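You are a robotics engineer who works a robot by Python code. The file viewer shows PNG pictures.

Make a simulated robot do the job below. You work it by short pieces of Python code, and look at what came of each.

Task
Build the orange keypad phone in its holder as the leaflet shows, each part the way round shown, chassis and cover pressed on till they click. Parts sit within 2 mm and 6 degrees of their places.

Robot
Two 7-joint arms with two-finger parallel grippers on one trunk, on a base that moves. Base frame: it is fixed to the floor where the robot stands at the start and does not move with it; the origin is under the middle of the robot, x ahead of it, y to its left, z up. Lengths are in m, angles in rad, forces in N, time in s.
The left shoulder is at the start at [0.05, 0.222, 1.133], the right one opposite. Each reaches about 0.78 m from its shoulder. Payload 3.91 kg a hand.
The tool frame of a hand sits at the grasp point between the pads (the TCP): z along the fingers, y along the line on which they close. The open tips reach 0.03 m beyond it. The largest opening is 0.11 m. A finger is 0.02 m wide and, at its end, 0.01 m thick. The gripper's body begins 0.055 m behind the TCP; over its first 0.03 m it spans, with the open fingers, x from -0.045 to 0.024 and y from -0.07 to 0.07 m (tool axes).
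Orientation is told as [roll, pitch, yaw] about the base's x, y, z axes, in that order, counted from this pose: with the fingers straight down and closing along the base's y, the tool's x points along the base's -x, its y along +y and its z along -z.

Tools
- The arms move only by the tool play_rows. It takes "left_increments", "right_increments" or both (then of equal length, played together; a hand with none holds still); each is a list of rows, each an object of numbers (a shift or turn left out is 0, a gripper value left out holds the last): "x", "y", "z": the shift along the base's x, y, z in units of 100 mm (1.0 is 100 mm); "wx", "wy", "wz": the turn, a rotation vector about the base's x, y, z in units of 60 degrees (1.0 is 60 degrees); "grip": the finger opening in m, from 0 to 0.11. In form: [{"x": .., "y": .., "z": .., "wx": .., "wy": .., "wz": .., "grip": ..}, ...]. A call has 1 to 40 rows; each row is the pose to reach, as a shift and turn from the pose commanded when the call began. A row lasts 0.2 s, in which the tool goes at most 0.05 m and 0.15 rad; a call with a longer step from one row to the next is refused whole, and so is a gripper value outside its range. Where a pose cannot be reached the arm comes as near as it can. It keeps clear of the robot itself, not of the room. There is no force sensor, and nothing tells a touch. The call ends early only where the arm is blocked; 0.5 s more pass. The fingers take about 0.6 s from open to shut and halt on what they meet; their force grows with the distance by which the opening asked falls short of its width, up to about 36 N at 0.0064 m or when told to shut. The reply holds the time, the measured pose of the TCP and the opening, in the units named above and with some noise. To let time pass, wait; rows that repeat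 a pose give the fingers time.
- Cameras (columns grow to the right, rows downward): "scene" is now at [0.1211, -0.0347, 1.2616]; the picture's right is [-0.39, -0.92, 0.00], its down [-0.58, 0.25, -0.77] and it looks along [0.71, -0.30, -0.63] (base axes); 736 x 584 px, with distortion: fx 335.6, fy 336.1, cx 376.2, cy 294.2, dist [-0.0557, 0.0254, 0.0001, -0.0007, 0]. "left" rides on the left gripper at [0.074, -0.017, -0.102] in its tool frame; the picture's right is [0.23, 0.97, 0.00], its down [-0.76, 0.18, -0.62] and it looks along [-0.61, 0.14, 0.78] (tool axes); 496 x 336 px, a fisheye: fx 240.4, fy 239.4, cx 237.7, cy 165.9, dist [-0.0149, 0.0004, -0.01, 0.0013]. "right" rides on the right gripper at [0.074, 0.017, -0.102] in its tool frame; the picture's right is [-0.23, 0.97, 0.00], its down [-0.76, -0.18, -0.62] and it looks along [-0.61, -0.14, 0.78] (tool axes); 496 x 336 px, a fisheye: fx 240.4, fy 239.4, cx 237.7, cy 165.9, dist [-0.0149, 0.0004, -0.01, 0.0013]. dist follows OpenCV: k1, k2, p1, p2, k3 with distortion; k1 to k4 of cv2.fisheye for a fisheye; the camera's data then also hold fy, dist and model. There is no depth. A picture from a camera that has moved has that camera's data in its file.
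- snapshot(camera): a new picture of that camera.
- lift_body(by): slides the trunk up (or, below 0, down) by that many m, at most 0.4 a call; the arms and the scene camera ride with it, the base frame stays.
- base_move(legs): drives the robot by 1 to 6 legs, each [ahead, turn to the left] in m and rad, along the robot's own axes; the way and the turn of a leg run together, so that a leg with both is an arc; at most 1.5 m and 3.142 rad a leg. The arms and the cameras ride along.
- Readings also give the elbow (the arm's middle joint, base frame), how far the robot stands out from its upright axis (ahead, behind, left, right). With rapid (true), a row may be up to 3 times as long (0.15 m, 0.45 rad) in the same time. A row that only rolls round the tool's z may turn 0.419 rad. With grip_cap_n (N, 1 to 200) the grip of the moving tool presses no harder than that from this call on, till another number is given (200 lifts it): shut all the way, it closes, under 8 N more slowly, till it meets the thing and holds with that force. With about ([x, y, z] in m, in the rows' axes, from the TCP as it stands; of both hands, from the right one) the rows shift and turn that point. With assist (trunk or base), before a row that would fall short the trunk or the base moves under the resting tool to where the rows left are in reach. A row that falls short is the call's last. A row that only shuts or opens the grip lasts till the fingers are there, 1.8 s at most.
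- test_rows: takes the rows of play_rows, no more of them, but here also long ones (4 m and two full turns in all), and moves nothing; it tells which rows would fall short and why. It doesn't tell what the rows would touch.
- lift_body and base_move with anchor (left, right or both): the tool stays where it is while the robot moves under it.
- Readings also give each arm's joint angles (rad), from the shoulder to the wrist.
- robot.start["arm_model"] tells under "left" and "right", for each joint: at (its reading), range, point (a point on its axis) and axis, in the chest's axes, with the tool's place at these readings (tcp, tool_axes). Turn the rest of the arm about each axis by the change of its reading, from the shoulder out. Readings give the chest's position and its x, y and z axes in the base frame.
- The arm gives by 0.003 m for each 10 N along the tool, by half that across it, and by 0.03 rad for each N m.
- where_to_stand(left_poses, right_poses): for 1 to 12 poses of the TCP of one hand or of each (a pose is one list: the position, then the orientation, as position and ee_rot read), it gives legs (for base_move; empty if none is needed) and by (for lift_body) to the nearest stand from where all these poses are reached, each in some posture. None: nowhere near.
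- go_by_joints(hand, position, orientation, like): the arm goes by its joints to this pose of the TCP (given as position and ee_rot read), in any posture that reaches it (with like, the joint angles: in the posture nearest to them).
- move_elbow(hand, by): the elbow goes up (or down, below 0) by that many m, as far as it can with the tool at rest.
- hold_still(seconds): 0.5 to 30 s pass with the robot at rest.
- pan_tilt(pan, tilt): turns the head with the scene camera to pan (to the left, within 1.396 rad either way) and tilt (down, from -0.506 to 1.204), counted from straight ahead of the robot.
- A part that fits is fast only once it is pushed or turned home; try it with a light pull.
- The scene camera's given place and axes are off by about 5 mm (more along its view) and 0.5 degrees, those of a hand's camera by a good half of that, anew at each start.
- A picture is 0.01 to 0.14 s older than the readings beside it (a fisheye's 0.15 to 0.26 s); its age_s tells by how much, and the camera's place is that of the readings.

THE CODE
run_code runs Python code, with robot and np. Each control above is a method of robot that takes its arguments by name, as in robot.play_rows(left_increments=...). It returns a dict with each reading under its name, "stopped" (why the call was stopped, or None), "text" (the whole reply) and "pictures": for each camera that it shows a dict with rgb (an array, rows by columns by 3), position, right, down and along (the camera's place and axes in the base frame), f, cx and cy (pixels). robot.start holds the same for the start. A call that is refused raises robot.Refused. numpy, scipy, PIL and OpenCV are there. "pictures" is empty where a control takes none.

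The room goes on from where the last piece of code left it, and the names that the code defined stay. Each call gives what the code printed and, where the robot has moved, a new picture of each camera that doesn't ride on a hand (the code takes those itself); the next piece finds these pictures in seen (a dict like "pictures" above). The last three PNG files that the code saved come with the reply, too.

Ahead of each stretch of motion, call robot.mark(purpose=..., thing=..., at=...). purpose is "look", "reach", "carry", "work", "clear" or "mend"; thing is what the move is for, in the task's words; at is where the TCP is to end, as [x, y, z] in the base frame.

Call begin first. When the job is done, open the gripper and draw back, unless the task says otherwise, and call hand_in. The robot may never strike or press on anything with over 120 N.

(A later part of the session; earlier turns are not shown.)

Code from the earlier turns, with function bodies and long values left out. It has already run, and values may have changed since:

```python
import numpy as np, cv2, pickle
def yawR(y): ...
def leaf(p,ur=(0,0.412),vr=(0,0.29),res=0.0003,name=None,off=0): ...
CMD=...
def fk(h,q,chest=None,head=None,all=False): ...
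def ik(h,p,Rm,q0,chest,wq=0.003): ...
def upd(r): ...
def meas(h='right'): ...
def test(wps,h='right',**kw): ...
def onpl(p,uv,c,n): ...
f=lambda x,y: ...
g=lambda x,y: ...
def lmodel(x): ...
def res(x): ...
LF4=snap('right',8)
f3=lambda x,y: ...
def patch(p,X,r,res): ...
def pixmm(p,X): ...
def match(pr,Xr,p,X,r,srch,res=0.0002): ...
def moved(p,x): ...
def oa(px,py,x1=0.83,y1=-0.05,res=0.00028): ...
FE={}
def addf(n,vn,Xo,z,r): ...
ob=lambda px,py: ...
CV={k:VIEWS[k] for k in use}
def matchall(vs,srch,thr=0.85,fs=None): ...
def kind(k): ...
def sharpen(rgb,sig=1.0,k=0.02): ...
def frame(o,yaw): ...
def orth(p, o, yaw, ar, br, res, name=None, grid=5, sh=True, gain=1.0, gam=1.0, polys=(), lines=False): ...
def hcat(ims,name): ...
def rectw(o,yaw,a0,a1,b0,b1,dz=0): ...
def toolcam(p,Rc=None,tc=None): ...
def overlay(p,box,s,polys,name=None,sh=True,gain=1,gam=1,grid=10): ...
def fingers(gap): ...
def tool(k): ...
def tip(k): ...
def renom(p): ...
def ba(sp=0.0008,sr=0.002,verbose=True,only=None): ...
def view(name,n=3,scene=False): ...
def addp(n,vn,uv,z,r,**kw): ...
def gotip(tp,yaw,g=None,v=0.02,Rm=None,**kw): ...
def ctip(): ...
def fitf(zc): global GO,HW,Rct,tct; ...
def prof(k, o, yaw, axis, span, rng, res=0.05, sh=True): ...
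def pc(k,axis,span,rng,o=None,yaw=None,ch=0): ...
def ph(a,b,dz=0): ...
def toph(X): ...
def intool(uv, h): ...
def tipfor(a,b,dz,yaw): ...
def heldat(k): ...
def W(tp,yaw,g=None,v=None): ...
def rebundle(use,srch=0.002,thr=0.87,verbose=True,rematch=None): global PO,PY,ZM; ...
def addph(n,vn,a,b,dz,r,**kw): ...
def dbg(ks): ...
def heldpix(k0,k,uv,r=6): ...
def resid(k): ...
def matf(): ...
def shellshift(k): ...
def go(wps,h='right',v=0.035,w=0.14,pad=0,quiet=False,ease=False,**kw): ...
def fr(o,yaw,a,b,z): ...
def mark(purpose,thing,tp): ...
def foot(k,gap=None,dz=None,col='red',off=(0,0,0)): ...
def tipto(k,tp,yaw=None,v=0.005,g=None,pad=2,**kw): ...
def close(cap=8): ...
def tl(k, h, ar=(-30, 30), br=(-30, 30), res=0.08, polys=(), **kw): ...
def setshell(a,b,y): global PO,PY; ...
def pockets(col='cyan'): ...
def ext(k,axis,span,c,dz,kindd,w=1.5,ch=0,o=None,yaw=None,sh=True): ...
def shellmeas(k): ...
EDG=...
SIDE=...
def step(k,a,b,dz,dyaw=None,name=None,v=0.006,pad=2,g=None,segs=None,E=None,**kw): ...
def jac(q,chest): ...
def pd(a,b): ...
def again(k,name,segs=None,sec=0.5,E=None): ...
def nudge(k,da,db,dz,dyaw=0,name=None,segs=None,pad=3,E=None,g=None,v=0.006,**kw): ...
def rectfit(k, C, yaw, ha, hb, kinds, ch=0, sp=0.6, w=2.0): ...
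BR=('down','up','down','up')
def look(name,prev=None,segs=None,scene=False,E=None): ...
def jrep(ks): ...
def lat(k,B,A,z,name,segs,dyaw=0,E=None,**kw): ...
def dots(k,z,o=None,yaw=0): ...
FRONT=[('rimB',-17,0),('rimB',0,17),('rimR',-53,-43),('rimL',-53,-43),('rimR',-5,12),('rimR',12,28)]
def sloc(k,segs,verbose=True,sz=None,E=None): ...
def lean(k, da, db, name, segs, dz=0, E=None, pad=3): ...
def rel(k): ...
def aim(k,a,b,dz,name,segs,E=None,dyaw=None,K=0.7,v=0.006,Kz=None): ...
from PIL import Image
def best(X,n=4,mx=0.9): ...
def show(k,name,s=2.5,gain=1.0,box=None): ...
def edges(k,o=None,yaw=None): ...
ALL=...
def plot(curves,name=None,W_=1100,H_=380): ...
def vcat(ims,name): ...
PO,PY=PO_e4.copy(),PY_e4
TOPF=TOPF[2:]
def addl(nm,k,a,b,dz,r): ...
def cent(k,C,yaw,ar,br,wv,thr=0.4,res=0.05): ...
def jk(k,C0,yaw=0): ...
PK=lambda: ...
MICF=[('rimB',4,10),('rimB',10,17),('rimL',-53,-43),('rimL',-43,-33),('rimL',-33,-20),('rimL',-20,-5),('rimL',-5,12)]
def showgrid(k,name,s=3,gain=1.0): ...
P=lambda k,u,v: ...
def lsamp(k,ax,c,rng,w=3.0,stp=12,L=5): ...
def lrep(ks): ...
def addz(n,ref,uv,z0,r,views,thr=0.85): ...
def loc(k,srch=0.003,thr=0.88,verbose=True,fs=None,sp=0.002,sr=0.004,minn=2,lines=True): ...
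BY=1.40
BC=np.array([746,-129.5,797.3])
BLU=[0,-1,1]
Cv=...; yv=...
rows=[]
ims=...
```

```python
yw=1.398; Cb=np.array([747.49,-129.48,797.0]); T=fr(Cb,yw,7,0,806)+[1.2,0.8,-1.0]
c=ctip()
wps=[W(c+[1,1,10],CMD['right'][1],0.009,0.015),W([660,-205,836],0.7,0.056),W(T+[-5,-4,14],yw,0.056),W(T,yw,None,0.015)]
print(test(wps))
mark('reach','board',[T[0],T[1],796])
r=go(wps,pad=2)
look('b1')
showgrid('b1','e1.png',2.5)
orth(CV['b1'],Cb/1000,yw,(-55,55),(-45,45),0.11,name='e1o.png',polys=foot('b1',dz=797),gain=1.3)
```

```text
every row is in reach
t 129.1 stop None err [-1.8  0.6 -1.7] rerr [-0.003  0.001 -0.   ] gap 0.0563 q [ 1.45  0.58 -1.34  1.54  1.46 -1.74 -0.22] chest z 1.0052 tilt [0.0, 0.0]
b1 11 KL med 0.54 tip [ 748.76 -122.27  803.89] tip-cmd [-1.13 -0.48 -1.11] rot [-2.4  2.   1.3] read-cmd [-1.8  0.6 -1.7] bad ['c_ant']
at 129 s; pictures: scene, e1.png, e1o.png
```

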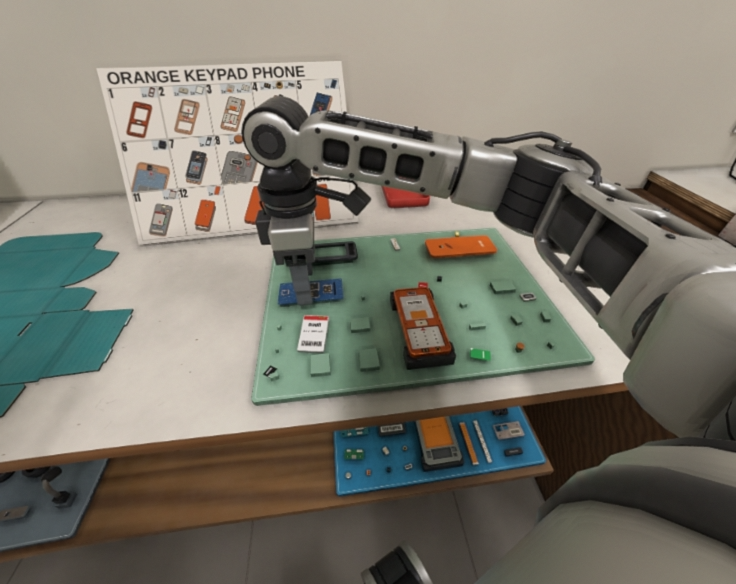

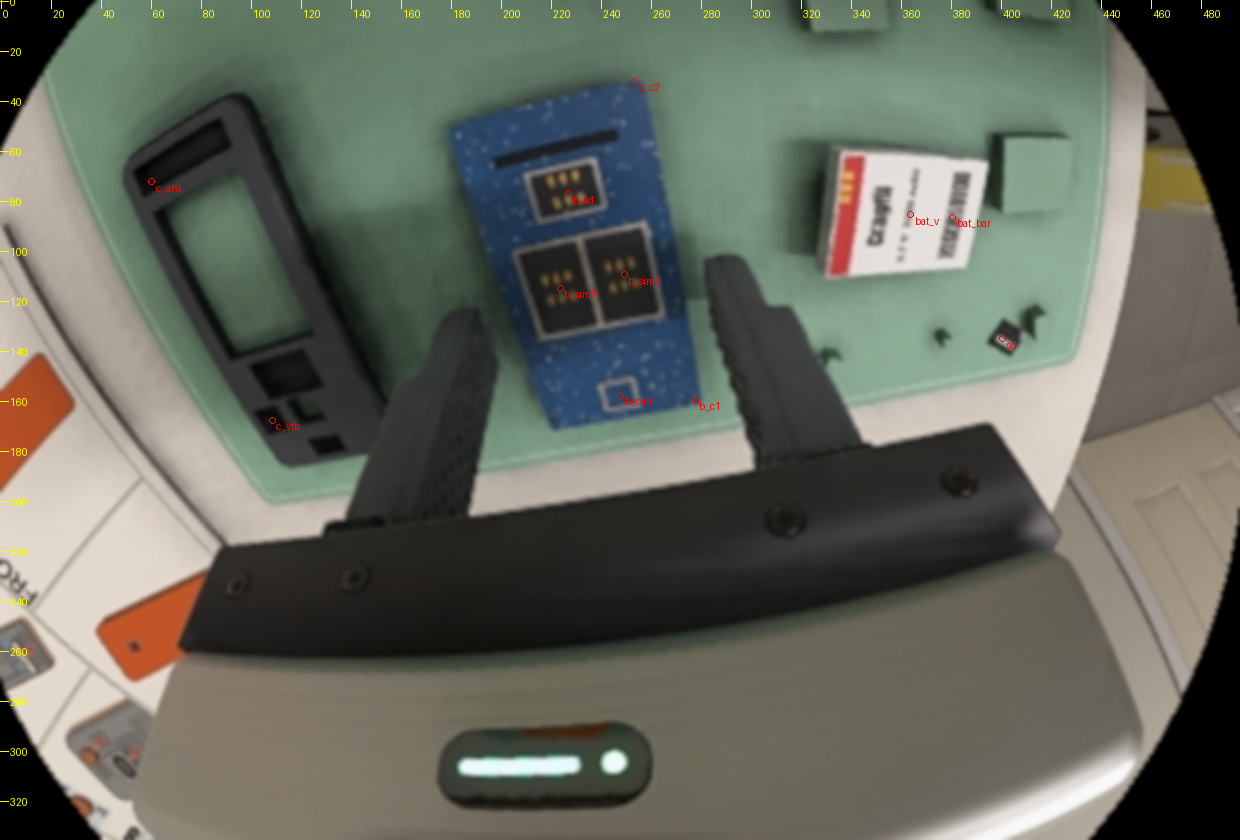

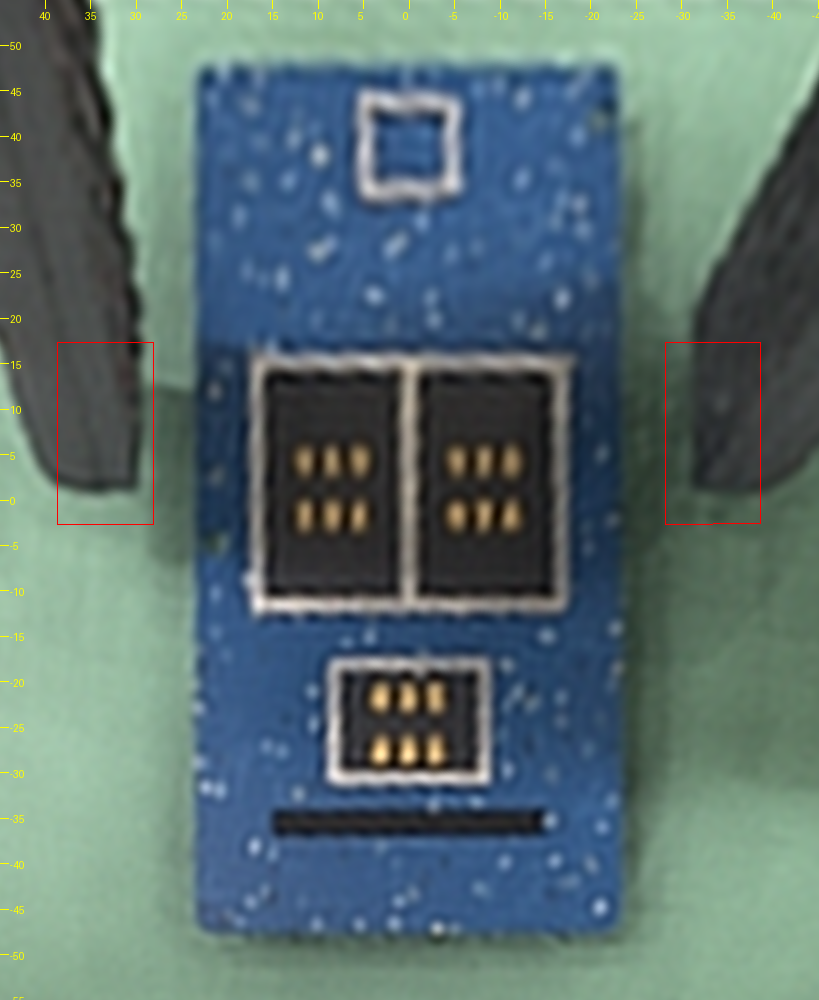

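```python
Cb1,yb1,ha,hb=rectfit('b1',Cb,yw,47.85,23.48,BR,ch=BLU,w=1.5)
T=fr(Cb1,yb1,7.3,0,796.1)
tipto('b1',T,yaw=yb1,v=0.008,g=0.052,pad=2)
look('b2','b1')
rectfit('b2',Cb,yw,47.85,23.48,BR,ch=BLU,w=1.5)
orth(CV['b2'],Cb/1000,yw,(-20,30),(-45,45),0.08,name='e1o.png',polys=foot('b2'),gain=1.3)
```

```text
b1 C [ 747.46 -129.41  797.  ] yaw 1.3988 size 95.53 46.92 {'+a': (47.74, 47.82), '-a': (-47.74, -47.76), '+b': (23.46, 23.46), '-b': (-23.48, -23.44)}
move [-0.05  0.05 -7.79]
t 129.8 stop None err [-0.7  1.9 -2.1] rerr [-0.003  0.001  0.   ] gap 0.0524 q [ 1.44  0.58 -1.34  1.54  1.45 -1.72 -0.22] chest z 1.0052 tilt [0.0, 0.0]
b2 11 KL med 0.48 tip [ 747.99 -121.3   796.03] tip-cmd [-1.85  0.43 -1.18] rot [-2.2  0.8 -0.4] read-cmd [-0.7  1.9 -2.1] bad ['bat_v', 'c_ant']
b2 C [ 747.42 -129.39  797.  ] yaw 1.3985 size 95.56 46.94 {'+a': (47.76, 47.76), '-a': (-47.82, -47.78), '+b': (23.49, 23.45), '-b': (-23.51, -23.43)}
at 130 s; pictures: scene, e1o.png
```

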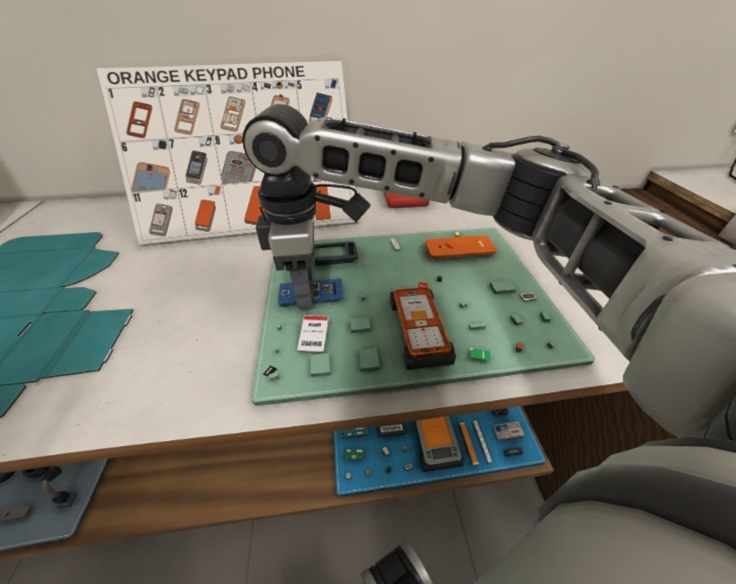

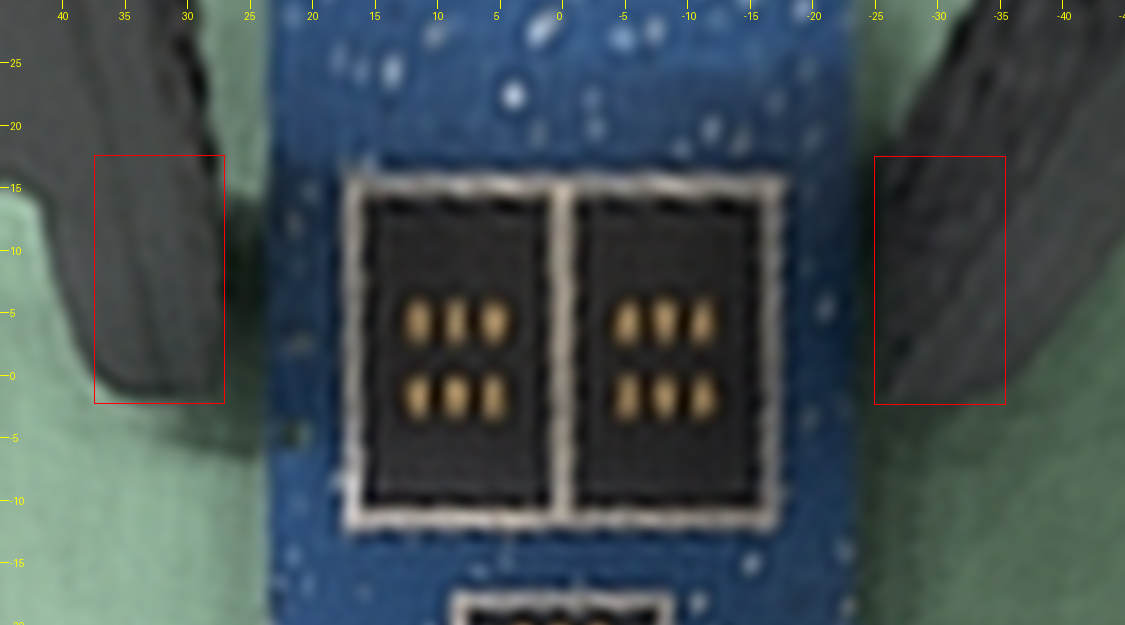

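```python
for n in ['b_cam','b_sim1','b_sim2','b_sd','b_c1','b_c2']: FE[n]['gone']=True
go([W(ctip(),CMD['right'][1],0.0)],pad=2,grip_cap_n=7)
look('b3','b2')
h=797-tip('b2')[2]*1000; print(h)
for k in ['b2','b3']:
    im=tl(k,h,(-62,48),(-40,40),0.11,gain=1.3,name='e3t.png')
    rectfit(k+'_t',[-8,0,h],0,47.8,23.48,BR,ch=BLU,w=1.5)
```

```text
t 131.0 stop None err [-0.6  2.  -2.4] rerr [-0.001  0.     0.   ] gap 0.0467 q [ 1.44  0.58 -1.34  1.54  1.45 -1.72 -0.22] chest z 1.0052 tilt [0.0, 0.0]
b3 5 KL med 0.73 tip [ 747.75 -121.33  796.04] tip-cmd [-2.09  0.41 -1.16] rot [-1.5 -1.  -0.3] read-cmd [-0.6  2.  -2.4] bad ['bat_v', 'sd', 'c_vib']
0.9729880043890944
b2_t C [-8.02 -0.83  0.97] yaw 0.001 size 95.66 46.94 {'+a': (47.83, 47.85), '-a': (-47.84, -47.8), '+b': (23.49, 23.45), '-b': (-23.48, -23.46)}
b3_t C [-8.18 -0.05  0.97] yaw 0.0008 size 95.63 46.94 {'+a': (47.82, 47.78), '-a': (-47.81, -47.85), '+b': (23.53, 23.43), '-b': (-23.51, -23.41)}
at 131 s; pictures: scene, e3t.png
```

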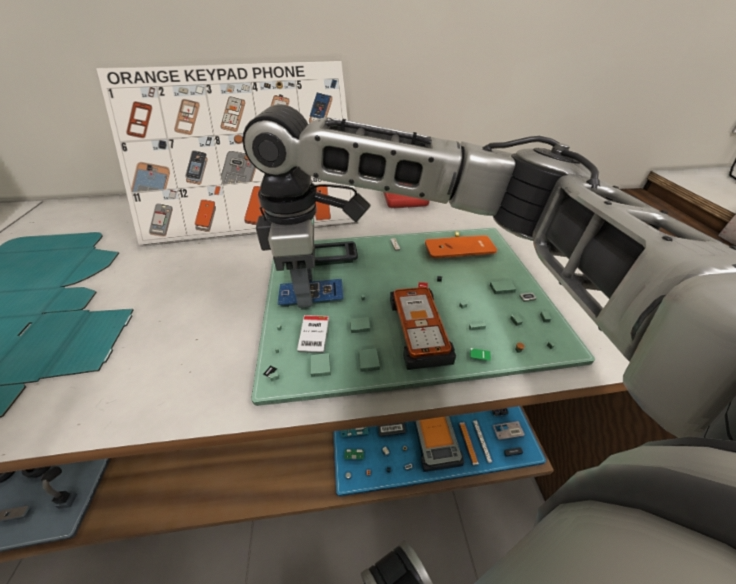

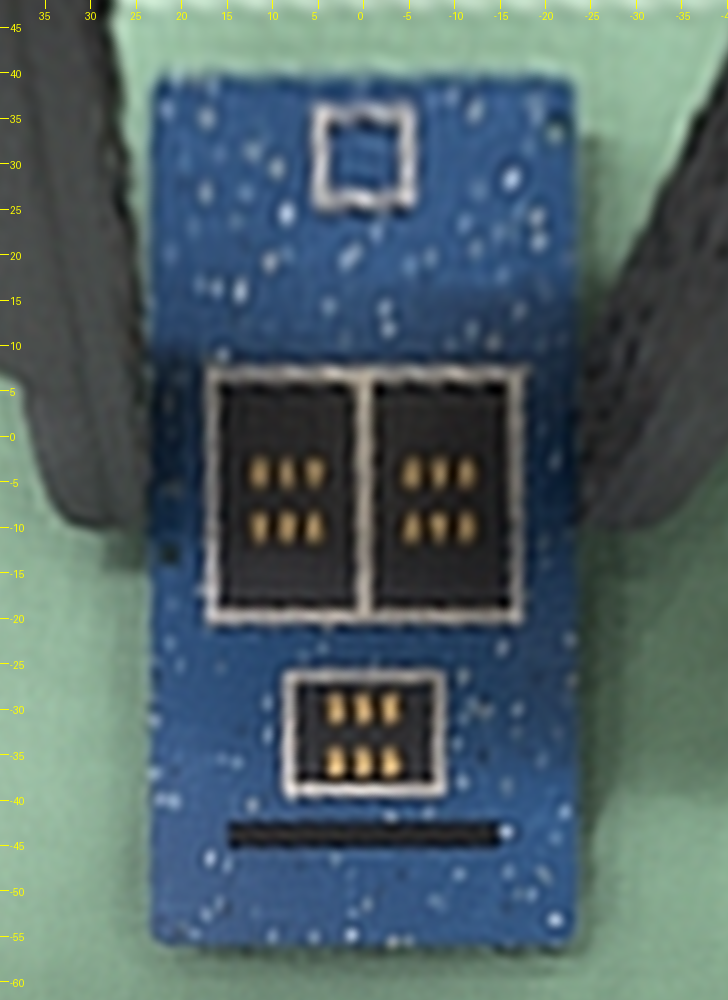

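```python
setshell(0.42,0.4,0.002)
HELD=np.array([8.15,-0.05,-0.97])
T=tipfor(-3.35,0,6.0,PY)-np.array([-0.6,0.8,0.8]); c=ctip()
wps=[W(c+[0,0,10],CMD['right'][1],None,0.012),W(c+[-6,-6,30],1.33,None,0.025),W([690,-200,834],0.55),W(T+[3,4,12],PY),W(T,PY,None,0.012)]
print(test(wps))
mark('carry','board',tipfor(-3.35,0,2.3,PY))
go(wps,pad=3,v=0.03)
for n in ['p_tab1','p_tab2','p_nv','p_lab','p_tri']: FE[n]['gone']=True
BDF=[('rimB',-17,-6),('rimB',-6,5),('rimB',5,17),('rimL',-53,-40),('rimL',-40,-25),('rimL',-25,-10),('rimR',-53,-40),('rimR',-40,-25),('rimR',-25,-10)]
look('b4',None,BDF)
tl('b4',0.97); rectfit('b4_t',[-8,0,0.97],0,47.8,23.48,BR,ch=[-1,0,1],w=1.5)
showgrid('b4','e1.png',2.5)
orth(CV['b4'],PO+[0,0,.00185],PY,(-66,50),(-40,40),0.11,name='e4o.png',gain=1.4)
```

```text
every row is in reach
t 135.0 stop None err [-0.3  1.2 -2.1] rerr [-0.004 -0.001 -0.001] gap 0.0467 q [ 1.36  1.16 -1.24  2.17  1.58 -1.74  1.42] chest z 1.009 tilt [0.0, 0.0]
b4 21 F med 0.25 tip [ 639.77 -259.    814.69] tip-cmd [-0.58  0.6   0.09] rot [-4.3 -1.9 -1.8] read-cmd [-0.3  1.2 -2.1] bad []
shell shift [0.27 0.17 0.52] -0.0013 res rimB:0.04 rimB:-0.01 rimB:-0.03 rimL:0.03 rimL:0.11 rimL:0.14 rimR:0.01 rimR:-0.15 rimR:-0.22
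HELD at [-3.15  0.04  5.72] 4.77 [-0.0039 -0.0026  0.0016]
b4_t C [-8.01  0.26  0.97] yaw -0.0011 size 95.89 46.79 {'+a': (47.93, 47.93), '-a': (-47.94, -47.98), '+b': (23.51, 23.29), '-b': (-23.51, -23.27)}
at 135 s; pictures: scene, e1.png, e4o.png
```

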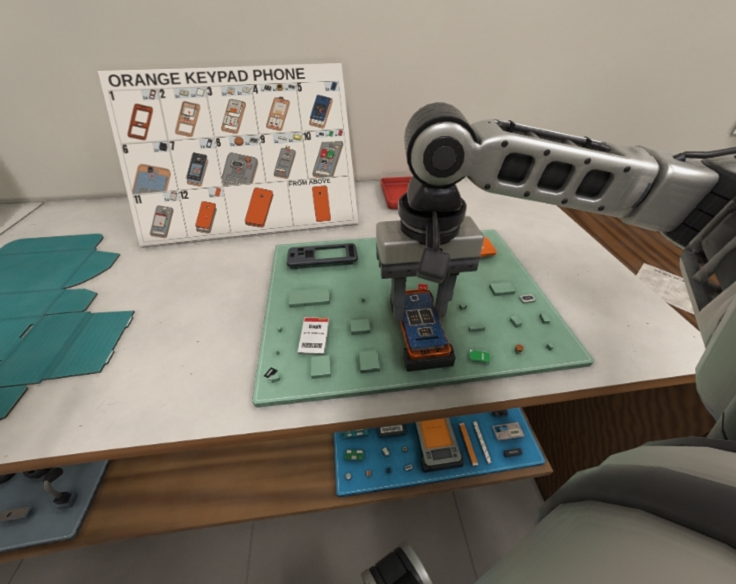

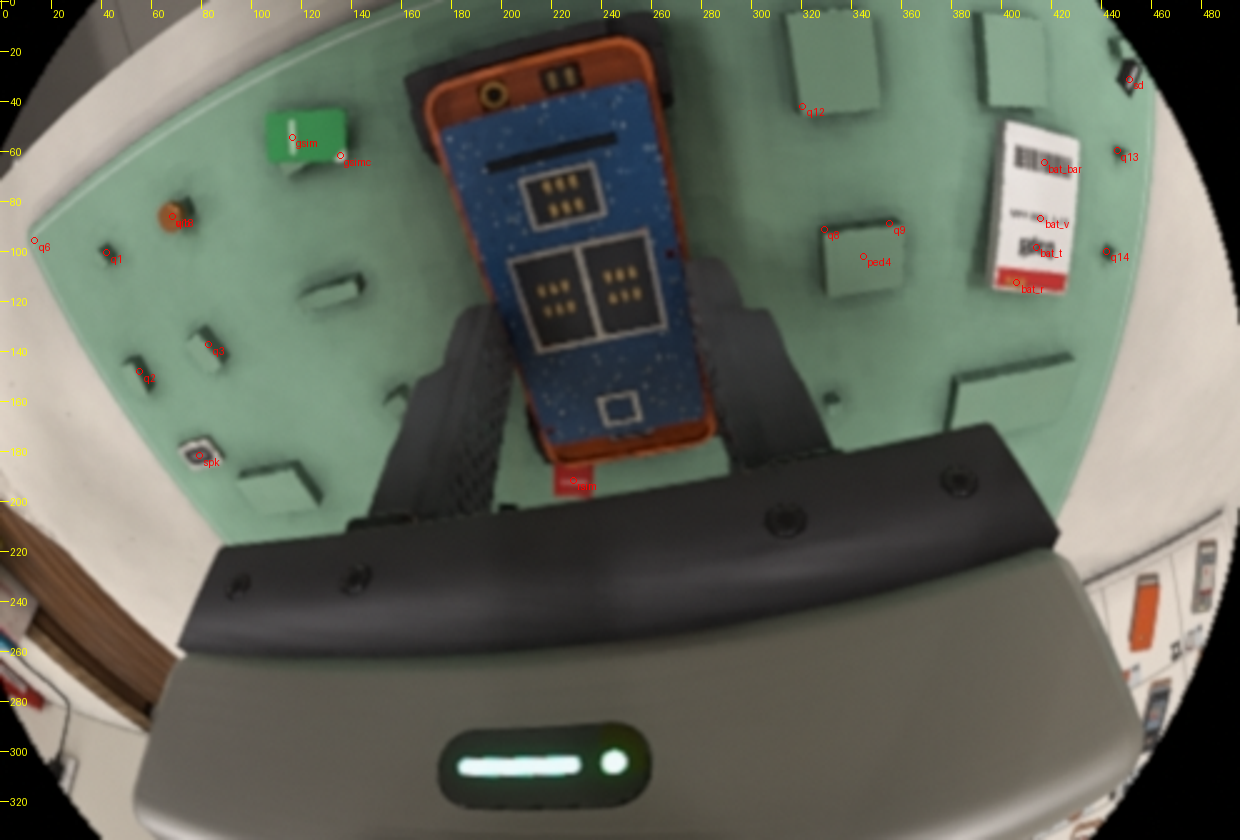

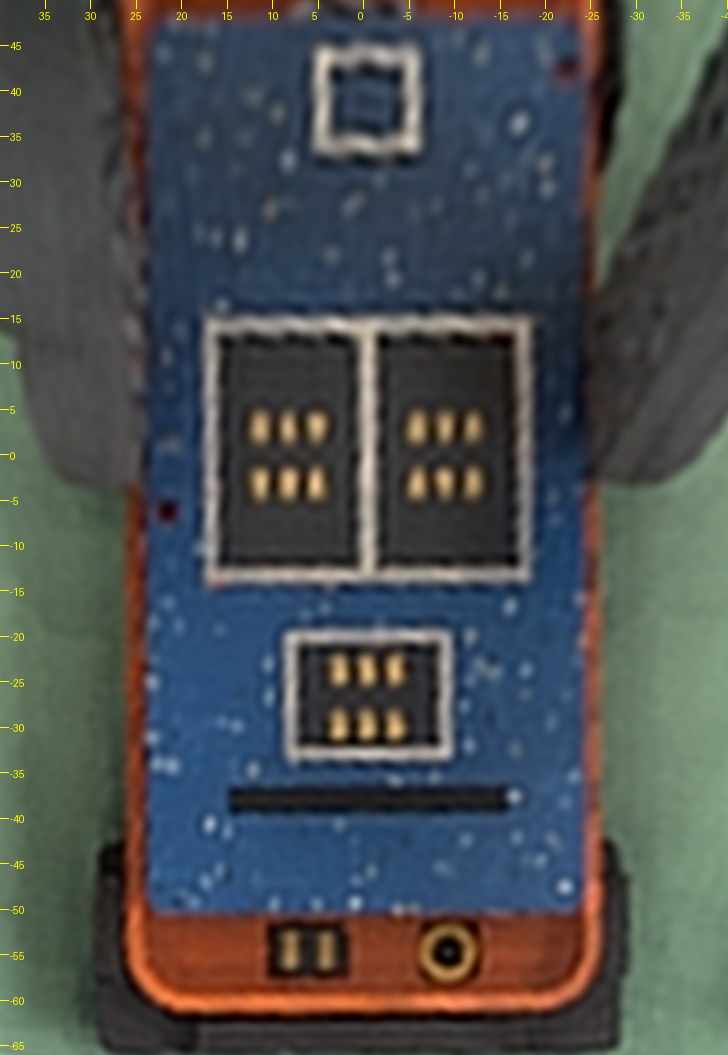

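```python
RG=[1,-1,0]
for k,sg in [('k13',FRONT[:4]),('k6',FRONT[:4]),('n6',FRONT[:4]),('e8',TOPF),('e4',TOPF),('l5',SIDE[:9]),('v3',ALL)]:
    setshell(0.35,0.4,0); sloc(k,sg,verbose=False,sz=0.2)
    print(k,toph(CV[k]['position']*1000).round(0),'oL',[ext(k,'b',s,26.3,1.5,'down',ch=RG) for s in[(-53,-46),(-40,-25),(-25,-10)]],'oR',[ext(k,'b',s,-26.3,1.5,'up',ch=RG) for s in[(-53,-46),(-40,-25),(-25,-10)]],'oT',ext(k,'a',(-15,15),59,1.5,'down',ch=RG),'oB',ext(k,'a',(-15,15),-61.3,1.5,'up',ch=RG))
k='b4'; setshell(0.35,0.4,0); sloc(k,[('rimB',-17,-6),('rimB',-6,5),('rimB',5,17),('rimL',-55,-51),('rimR',-55,-51),('rimT',-15,0),('rimT',0,15)],sz=0.2)
print(k,toph(CV[k]['position']*1000).round(0),'oL',[ext(k,'b',s,26.3,1.5,'down',ch=RG) for s in[(-53,-46),(-40,-25),(-25,-10)]],'oR',[ext(k,'b',s,-26.3,1.5,'up',ch=RG) for s in[(-53,-46),(-40,-25),(-25,-10)]],'oT',ext(k,'a',(-15,15),59,1.5,'down',ch=RG),'oB',ext(k,'a',(-15,15),-61.3,1.5,'up',ch=RG))
print(heldat(k))
print('mic',np.round(cent(k,ph(-54.4,-10,-0.7),PY,(-2,2),(-2,2),[-1,-1,0],thr=0.6)[:2],2)); jk(k,ph(-54.3,5.9,-0.7),PY); print(ph(-54.3,5.9,-0.7))
```

```text
k13 [-106.   16.  136.] oL [26.3, 26.34, 24.94] oR [-26.46, -26.02, -26.3] oT 59.04 oB -61.16
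k6 [-105.   16.  136.] oL [26.4, 26.76, 27.5] oR [-26.42, -27.28, -26.06] oT 59.12 oB -61.14
n6 [-82.  16. 135.] oL [26.26, 26.2, 26.26] oR [-26.4, -26.24, -26.14] oT 57.68 oB -61.34
e8 [-27.  16. 135.] oL [None, 26.2, 26.26] oR [-25.06, -26.26, -26.26] oT 59.54 oB None
e4 [-27.  15. 140.] oL [None, 26.2, 26.24] oR [-25.5, -26.26, -26.28] oT 59.48 oB None
l5 [  6. -69. 136.] oL [26.78, 26.5, 26.4] oR [-26.2, -27.58, -27.56] oT 59.36 oB -61.7
v3 [-58.   2. 163.] oL [26.4, 26.32, 26.32] oR [-26.5, -26.4, -26.38] oT 59.74 oB -61.2
shell shift [0.32 0.4  0.29] 0.0032 res rimB:-0.06 rimB:-0.05 rimB:-0.01 rimL:0.02 rimR:-0.02 rimT:0.11 rimT:0.02
b4 [-68.  17. 139.] oL [26.2, 26.0, 25.92] oR [-26.38, -26.32, -26.36] oT 59.48 oB -61.4
(array([-3.21, -0.18,  5.95]), np.float64(5.0), array([-0.0039, -0.0026, -0.0029]))
mic [-0.12  0.2 ]
[-0.5   2.02] [-0.61 -2.04]
[ 581.9  -242.78  808.99]
[ 582.44682295 -242.86552541  808.99066939]
at 135 s; pictures: none, as the robot has not moved
```

```python
EDG['oL']=('b',26.25,1.5,'down',RG); EDG['oR']=('b',-26.28,1.5,'up',RG)
BDF=[('rimB',-17,-6),('rimB',-6,5),('rimB',5,17),('oL',-53,-44),('oL',-40,-25),('oL',-25,-10),('oR',-53,-44),('oR',-40,-25),('oR',-25,-10),('rimT',-15,0),('rimT',0,15)]
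HELD=np.array([8.08,0,-0.97])
sloc('b4',BDF); SER=['b4']; print(rel('b4'))
nudge('b4',0,0,-2.9,name='b5',segs=BDF,v=0.005); rel('b5'); SER.append('b5')
tl('b5',0.97); rectfit('b5_t',[-8,0,0.97],0,47.8,23.48,BR,ch=[-1,0,1],w=1.5)
orth(CV['b5'],PO+[0,0,.0025],PY,(-66,60),(-40,40),0.11,name='e4o.png',gain=1.4)
```

```text
shell shift [0.31 0.2  0.33] 0.001 res rimB:-0.02 rimB:-0.04 rimB:-0.02 oL:0.04 oL:-0.13 oL:-0.13 oR:-0.00 oR:0.10 oR:0.09 rimT:0.13 rimT:-0.02
[-3.12  0.06  4.96]
t 135.8 stop None err [ 0.   1.9 -1.4] rerr [-0.003 -0.001 -0.001] gap 0.0467 q [ 1.35  1.16 -1.24  2.17  1.57 -1.73  1.41] chest z 1.0091 tilt [-0.0002, 0.0001]
b5 21 F med 0.24 tip [ 640.32 -259.01  811.86] tip-cmd [-0.04  0.59  0.16] rot [-2.4 -4.5 -1. ] read-cmd [ 0.   1.9 -1.4] bad []
shell shift [0.25 0.28 0.58] 0.002 res rimB:-0.09 rimB:-0.03 rimB:-0.02 oL:-0.01 oL:-0.09 oL:-0.13 oR:-0.03 oR:0.15 oR:0.15 rimT:0.07 rimT:0.07
HELD at [-2.52  0.07  2.82] 1.89 [-0.0015 -0.0049 -0.001 ]
b5_t C [-8.1   0.09  0.97] yaw 0.0008 size 95.82 47.16 {'+a': (47.88, 47.96), '-a': (-47.88, -47.92), '+b': (23.74, 23.4), '-b': (-23.75, -23.43)}
at 136 s; pictures: scene, e4o.png
```

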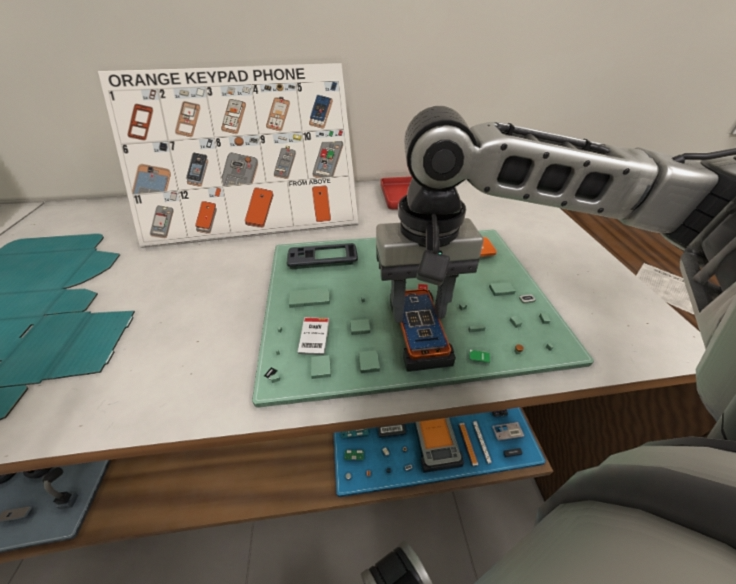

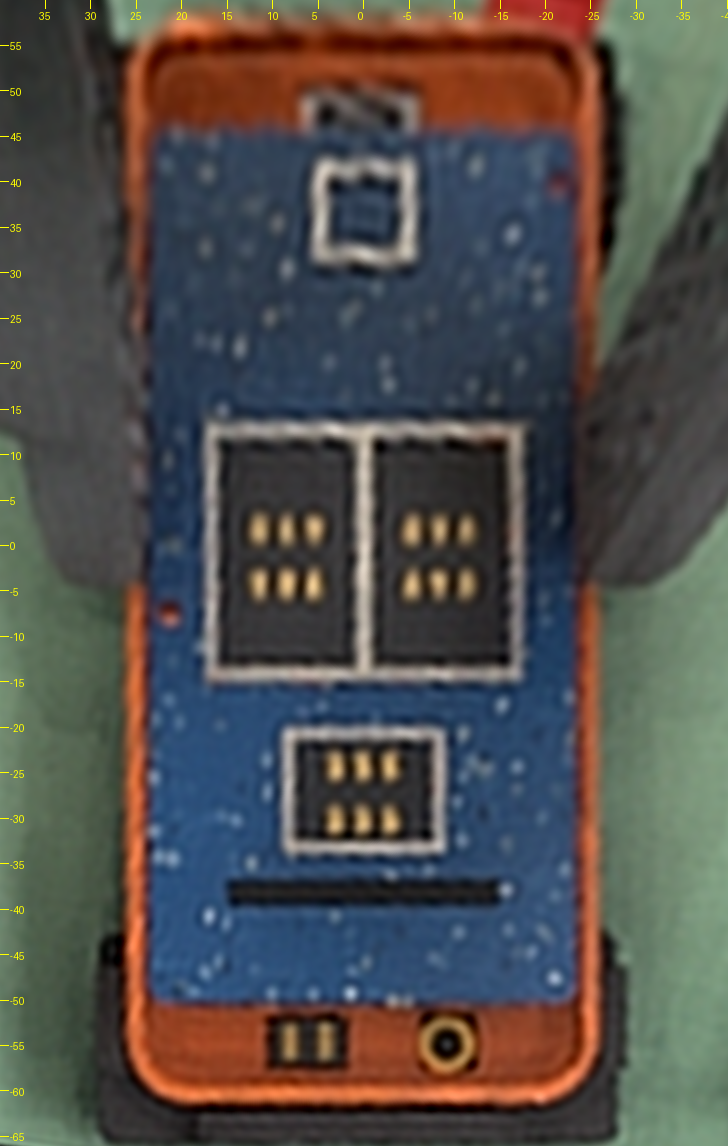

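```python
ims=[tl(k,0.97,ar,br,0.025,gain=2,grid=1) for k in ['b4','b5'] for ar,br in [((-18,-8),(16,26)),((28,38),(-26,-16))]]
hcat(ims,'holes.png')
def pads(k,z,o,yaw):
    out=[]
    for a,b in [(4.3,8.4),(-1.7,8.4),(4.3,-8.3),(-1.7,-8.3),(-21.7,0),(-27.7,0)]:
        c=cent(k,fr(o,yaw,a,b,z),yaw,(-2.6,2.6),(-4.6,4.6),[1,0,-1],thr=0.4,res=0.1); out.append([a+c[0],b+c[1]])
    return np.round(out,2).tolist()
for k in ['b2','b3','b4','b5']: print(k,pads(k+'_t',1.2,[-8.1,0,0],0))
```

```text
b2 [[4.07, 7.45], [-1.88, 7.75], [4.1, -8.7], [-1.9, -8.89], [-21.88, -0.57], [-27.82, -0.9]]
b3 [[3.96, 8.55], [-2.01, 8.27], [3.91, -7.95], [-2.0, -8.1], [-21.98, -0.08], [-27.94, 0.08]]
b4 [[3.99, 8.47], [-1.98, 8.26], [3.94, -7.65], [-1.99, -8.02], [-21.95, -0.01], [-27.93, 0.07]]
b5 [[4.0, 8.48], [-1.98, 8.22], [3.92, -7.71], [-1.97, -7.96], [-21.93, -0.04], [-27.9, 0.07]]
at 136 s; pictures: holes.png
```

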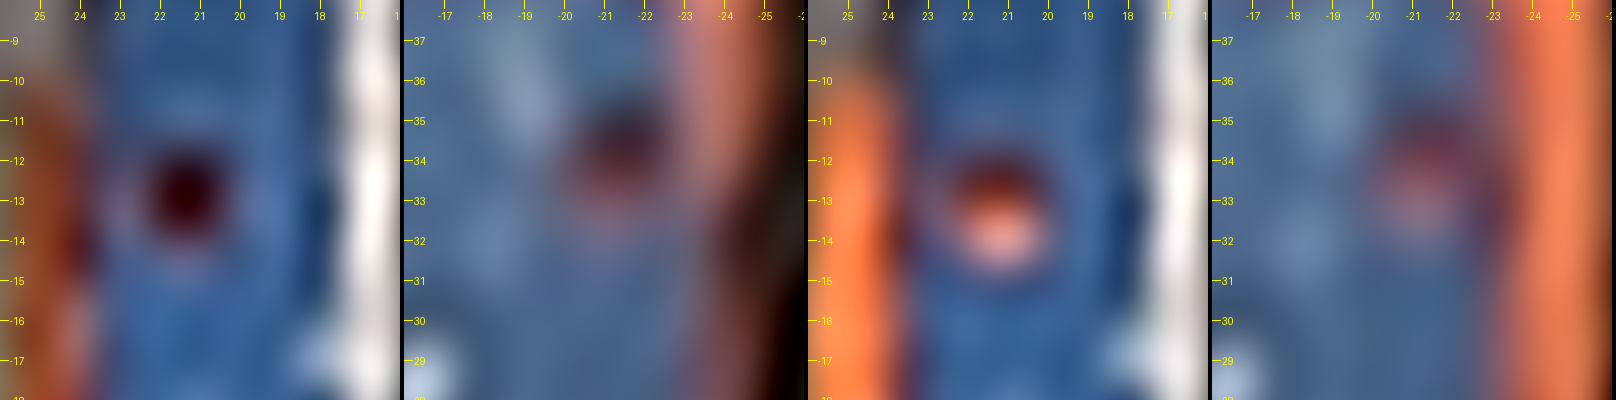

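```python
lat('b5',-1.08,0,0,'b6',BDF); rel('b6'); SER.append('b6')
ims=[tl(k,0.97,ar,br,0.025,gain=2,grid=1) for k in ['b5','b6'] for ar,br in [((-18,-8),(16,26)),((28,38),(-26,-16))]]
hcat(ims,'holes.png')
```

```text
t 136.7 stop None err [ 1.2  0.  -1.9] rerr [-0.003 -0.001 -0.001] gap 0.0467 q [ 1.35  1.16 -1.24  2.18  1.57 -1.73  1.42] chest z 1.0091 tilt [-0.0002, 0.0001]
b6 20 F med 0.21 tip [ 639.38 -258.79  811.78] tip-cmd [0.04 0.46 0.08] rot [-2.2 -5.9 -2.1] read-cmd [ 1.2  0.  -1.9] bad []
shell shift [0.23 0.26 0.72] 0.0029 res rimB:-0.05 rimB:-0.07 rimB:-0.04 oL:-0.06 oL:-0.13 oL:-0.19 oR:0.05 oR:0.17 oR:0.17 rimT:0.08 rimT:0.08
HELD at [-3.47  0.15  2.59] 1.67 [-0.0011 -0.0062 -0.003 ]
  moved B,A,z [-0.96 -0.1  -0.08]
at 137 s; pictures: scene, holes.png
```

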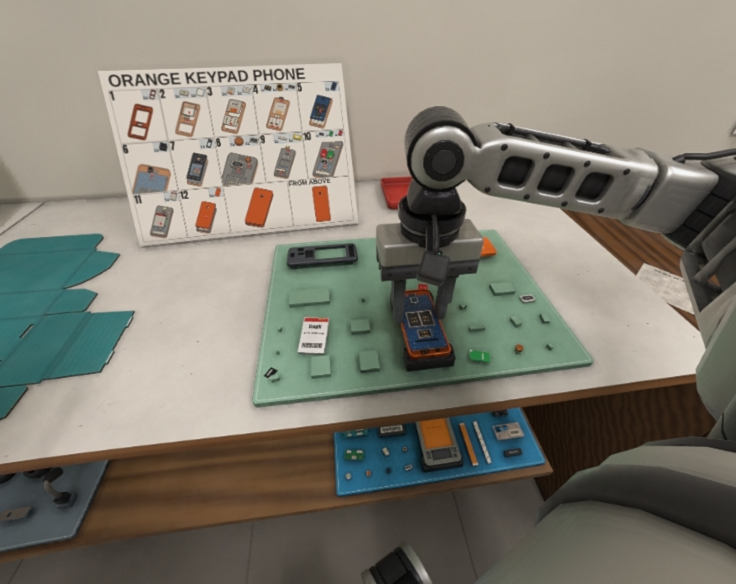

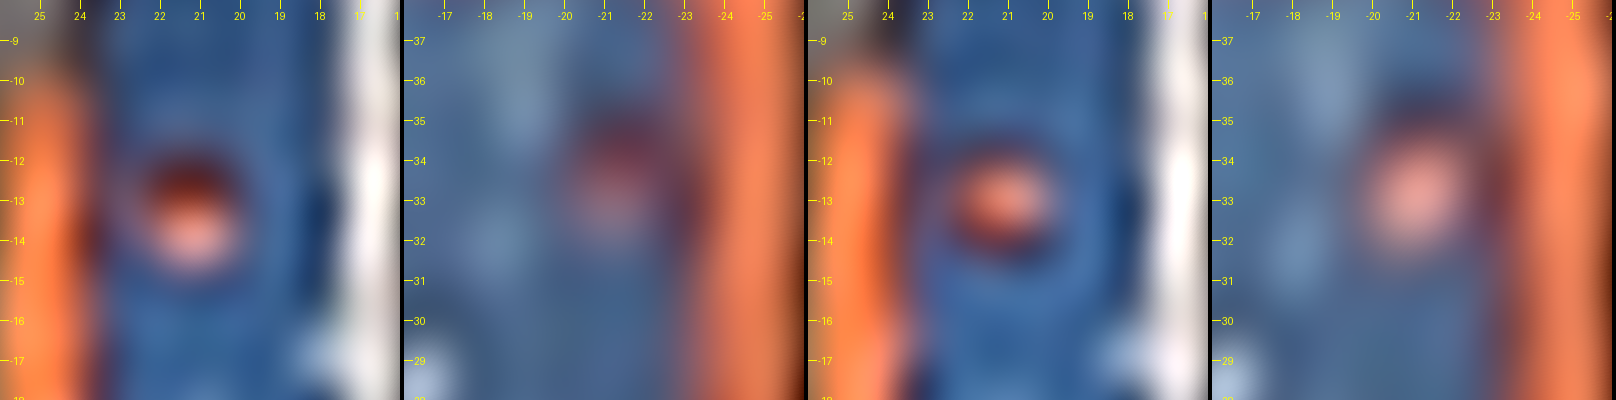

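```python
mark('clear','board',ctip())
go([W(ctip(),CMD['right'][1],0.0505)],pad=2)
look('b7','b6',BDF)
orth(CV['b7'],PO+[0,0,.0005],PY,(-66,60),(-40,40),0.11,name='e4o.png',gain=1.4)
for z in [0.3,0.7,1.1]: rectfit('b7',ph(-3.35,0,z),PY,47.8,23.48,BR,ch=[-1,0,1],w=1.5)
print(ph(-3.35,0,0))
ims=[tl(k,0.97,ar,br,0.025,gain=2,grid=1) for k in ['b6','b7'] for ar,br in [((-18,-8),(16,26)),((28,38),(-26,-16))]]
hcat(ims,'holes.png')
tl('b7',0.97); print(pads('b7_t',1.2,[-8.1,0,0],0))
```

```text
t 137.5 stop None err [ 1.1 -0.2 -1.9] rerr [-0.002 -0.002 -0.001] gap 0.0505 q [ 1.35  1.17 -1.24  2.18  1.57 -1.73  1.42] chest z 1.0091 tilt [-0.0002, 0.0]
b7 20 F med 0.21 tip [ 639.34 -258.89  811.89] tip-cmd [0.   0.36 0.19] rot [-1.1 -6.6 -2.8] read-cmd [ 1.1 -0.2 -1.9] bad []
shell shift [0.21 0.27 0.69] 0.0029 res rimB:-0.04 rimB:-0.02 rimB:-0.05 oL:-0.02 oL:-0.15 oL:-0.15 oR:0.04 oR:0.13 oR:0.15 rimT:0.06 rimT:0.05
HELD at [-3.47  0.04  2.72] 1.8 [ 0.0001 -0.0067 -0.0036]
b7 C [ 631.44 -257.65  810.39] yaw -0.1731 size 95.57 46.93 {'+a': (47.75, 47.83), '-a': (-47.79, -47.77), '+b': (23.43, 23.49), '-b': (-23.48, -23.46)}
b7 C [ 631.26 -257.57  810.79] yaw -0.1729 size 95.31 46.82 {'+a': (47.61, 47.69), '-a': (-47.66, -47.66), '+b': (23.36, 23.42), '-b': (-23.45, -23.41)}
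b7 C [ 631.09 -257.48  811.19] yaw -0.1729 size 95.01 46.65 {'+a': (47.46, 47.56), '-a': (-47.5, -47.5), '+b': (23.3, 23.36), '-b': (-23.34, -23.3)}
[ 631.48869374 -257.53259626  810.09164097]
[[2.85, 8.25], [-3.05, 8.28], [2.82, -7.34], [-3.03, -7.59], [-22.64, 0.1], [-28.47, 0.2]]
at 138 s; pictures: scene, e4o.png, holes.png
```

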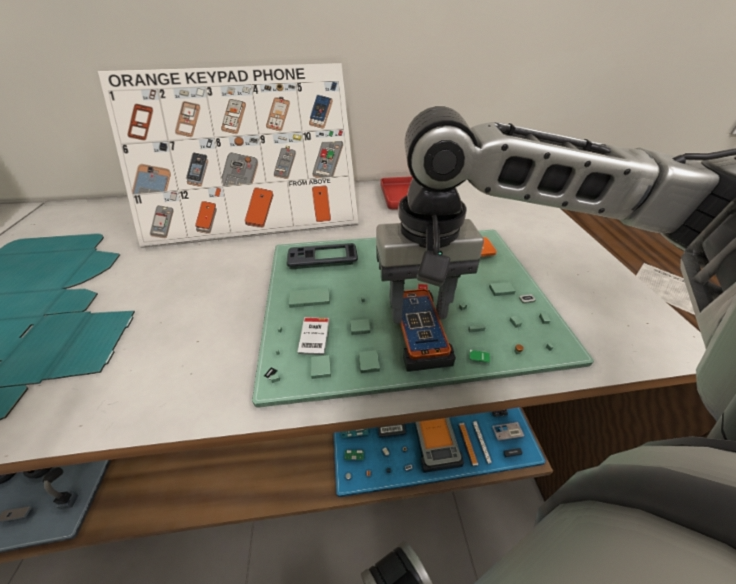

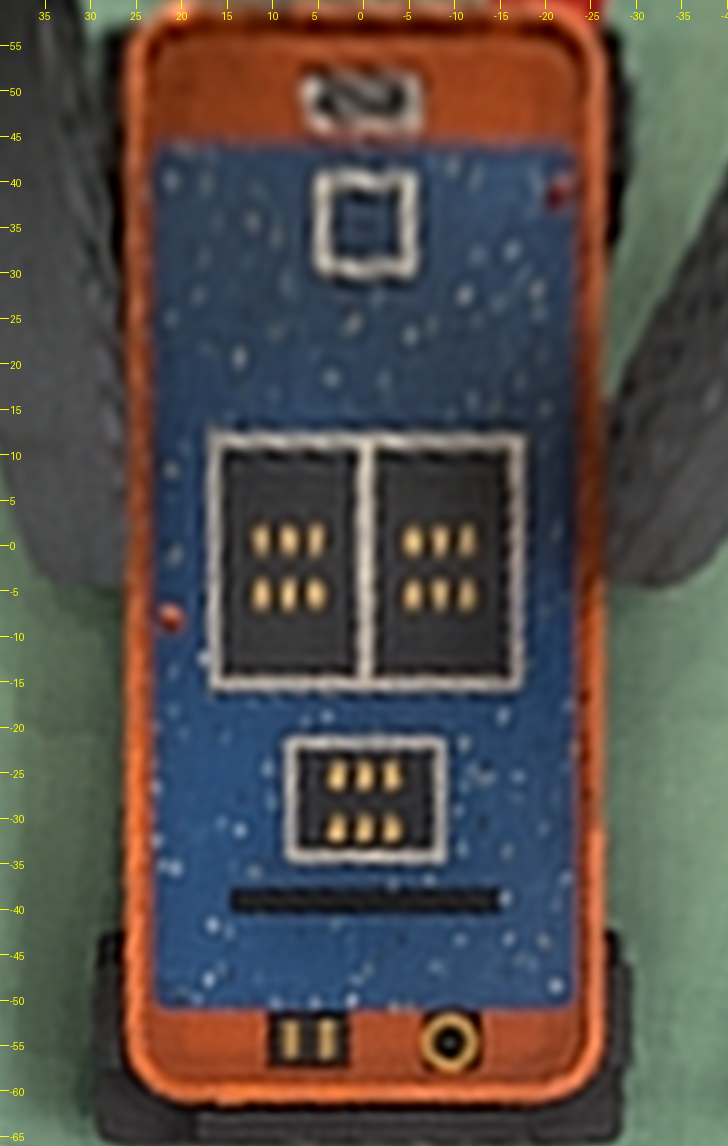

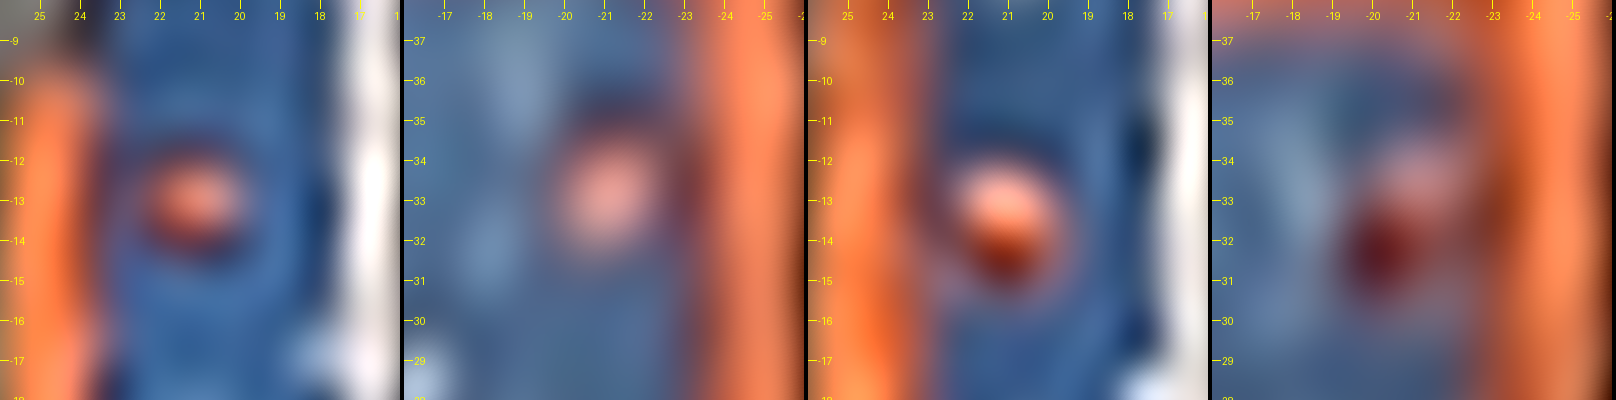

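```python
setshell(0.25,0.27,0.002)
X=np.array([720.8,-330.6,792]); bs=best(X,14); print([(a,k) for a,k,u in bs])
ks=['j1','k1','n2','l7','d6','v2']
ims=[]
for k in ks:
    c_=X-CV[k]['position']*1000; print(k,(c_[:2]/-c_[2]).round(2))
    ims.append(orth(CV[k],X/1000,0,(-11,11),(-11,11),0.07,gain=2.0,grid=2))
hcat(ims,'cam.png')
ims=[orth(CV[k],np.array([747.49,-129.48,797])/1000,1.398,(30,47),(-9,9),0.04,gain=1.2,grid=1) for k in ['e1','e2','b1','e4']]
for k in ['e1','e2','b1','e4']:
    c_=fr([747.49,-129.48],1.398,38,0,797)-CV[k]['position']*1000; _,ea,eb=frame([0,0,0],1.398); print(k,np.round([c_@ea/-c_[2],c_@eb/-c_[2]],2))
hcat(ims,'sock.png')
leaf(LF4,(0.0,0.09),(0.085,0.18),0.0001,name='lf6.png')
```

```text
[(np.float64(0.66), 'n3'), (np.float64(0.67), 'n2'), (np.float64(0.67), 'n4'), (np.float64(0.71), 'd2'), (np.float64(0.74), 'l7'), (np.float64(0.74), 'l8'), (np.float64(0.74), 'l9'), (np.float64(0.74), 'l10'), (np.float64(0.74), 'l11'), (np.float64(0.74), 'l12'), (np.float64(0.74), 'd1'), (np.float64(0.74), 'd6'), (np.float64(0.74), 'd7'), (np.float64(0.75), 'l5')]
j1 [-0.32 -0.91]
k1 [0.44 0.87]
n2 [0.6  0.34]
l7 [ 0.6  -0.03]
d6 [ 0.62 -0.01]
v2 [ 0.4  -0.61]
e1 [ 0.2  -0.15]
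e2 [ 0.21 -0.14]
b1 [ 0.73 -0.11]
e4 [ 1.11 -0.76]
at 138 s; pictures: cam.png, sock.png, lf6.png
```

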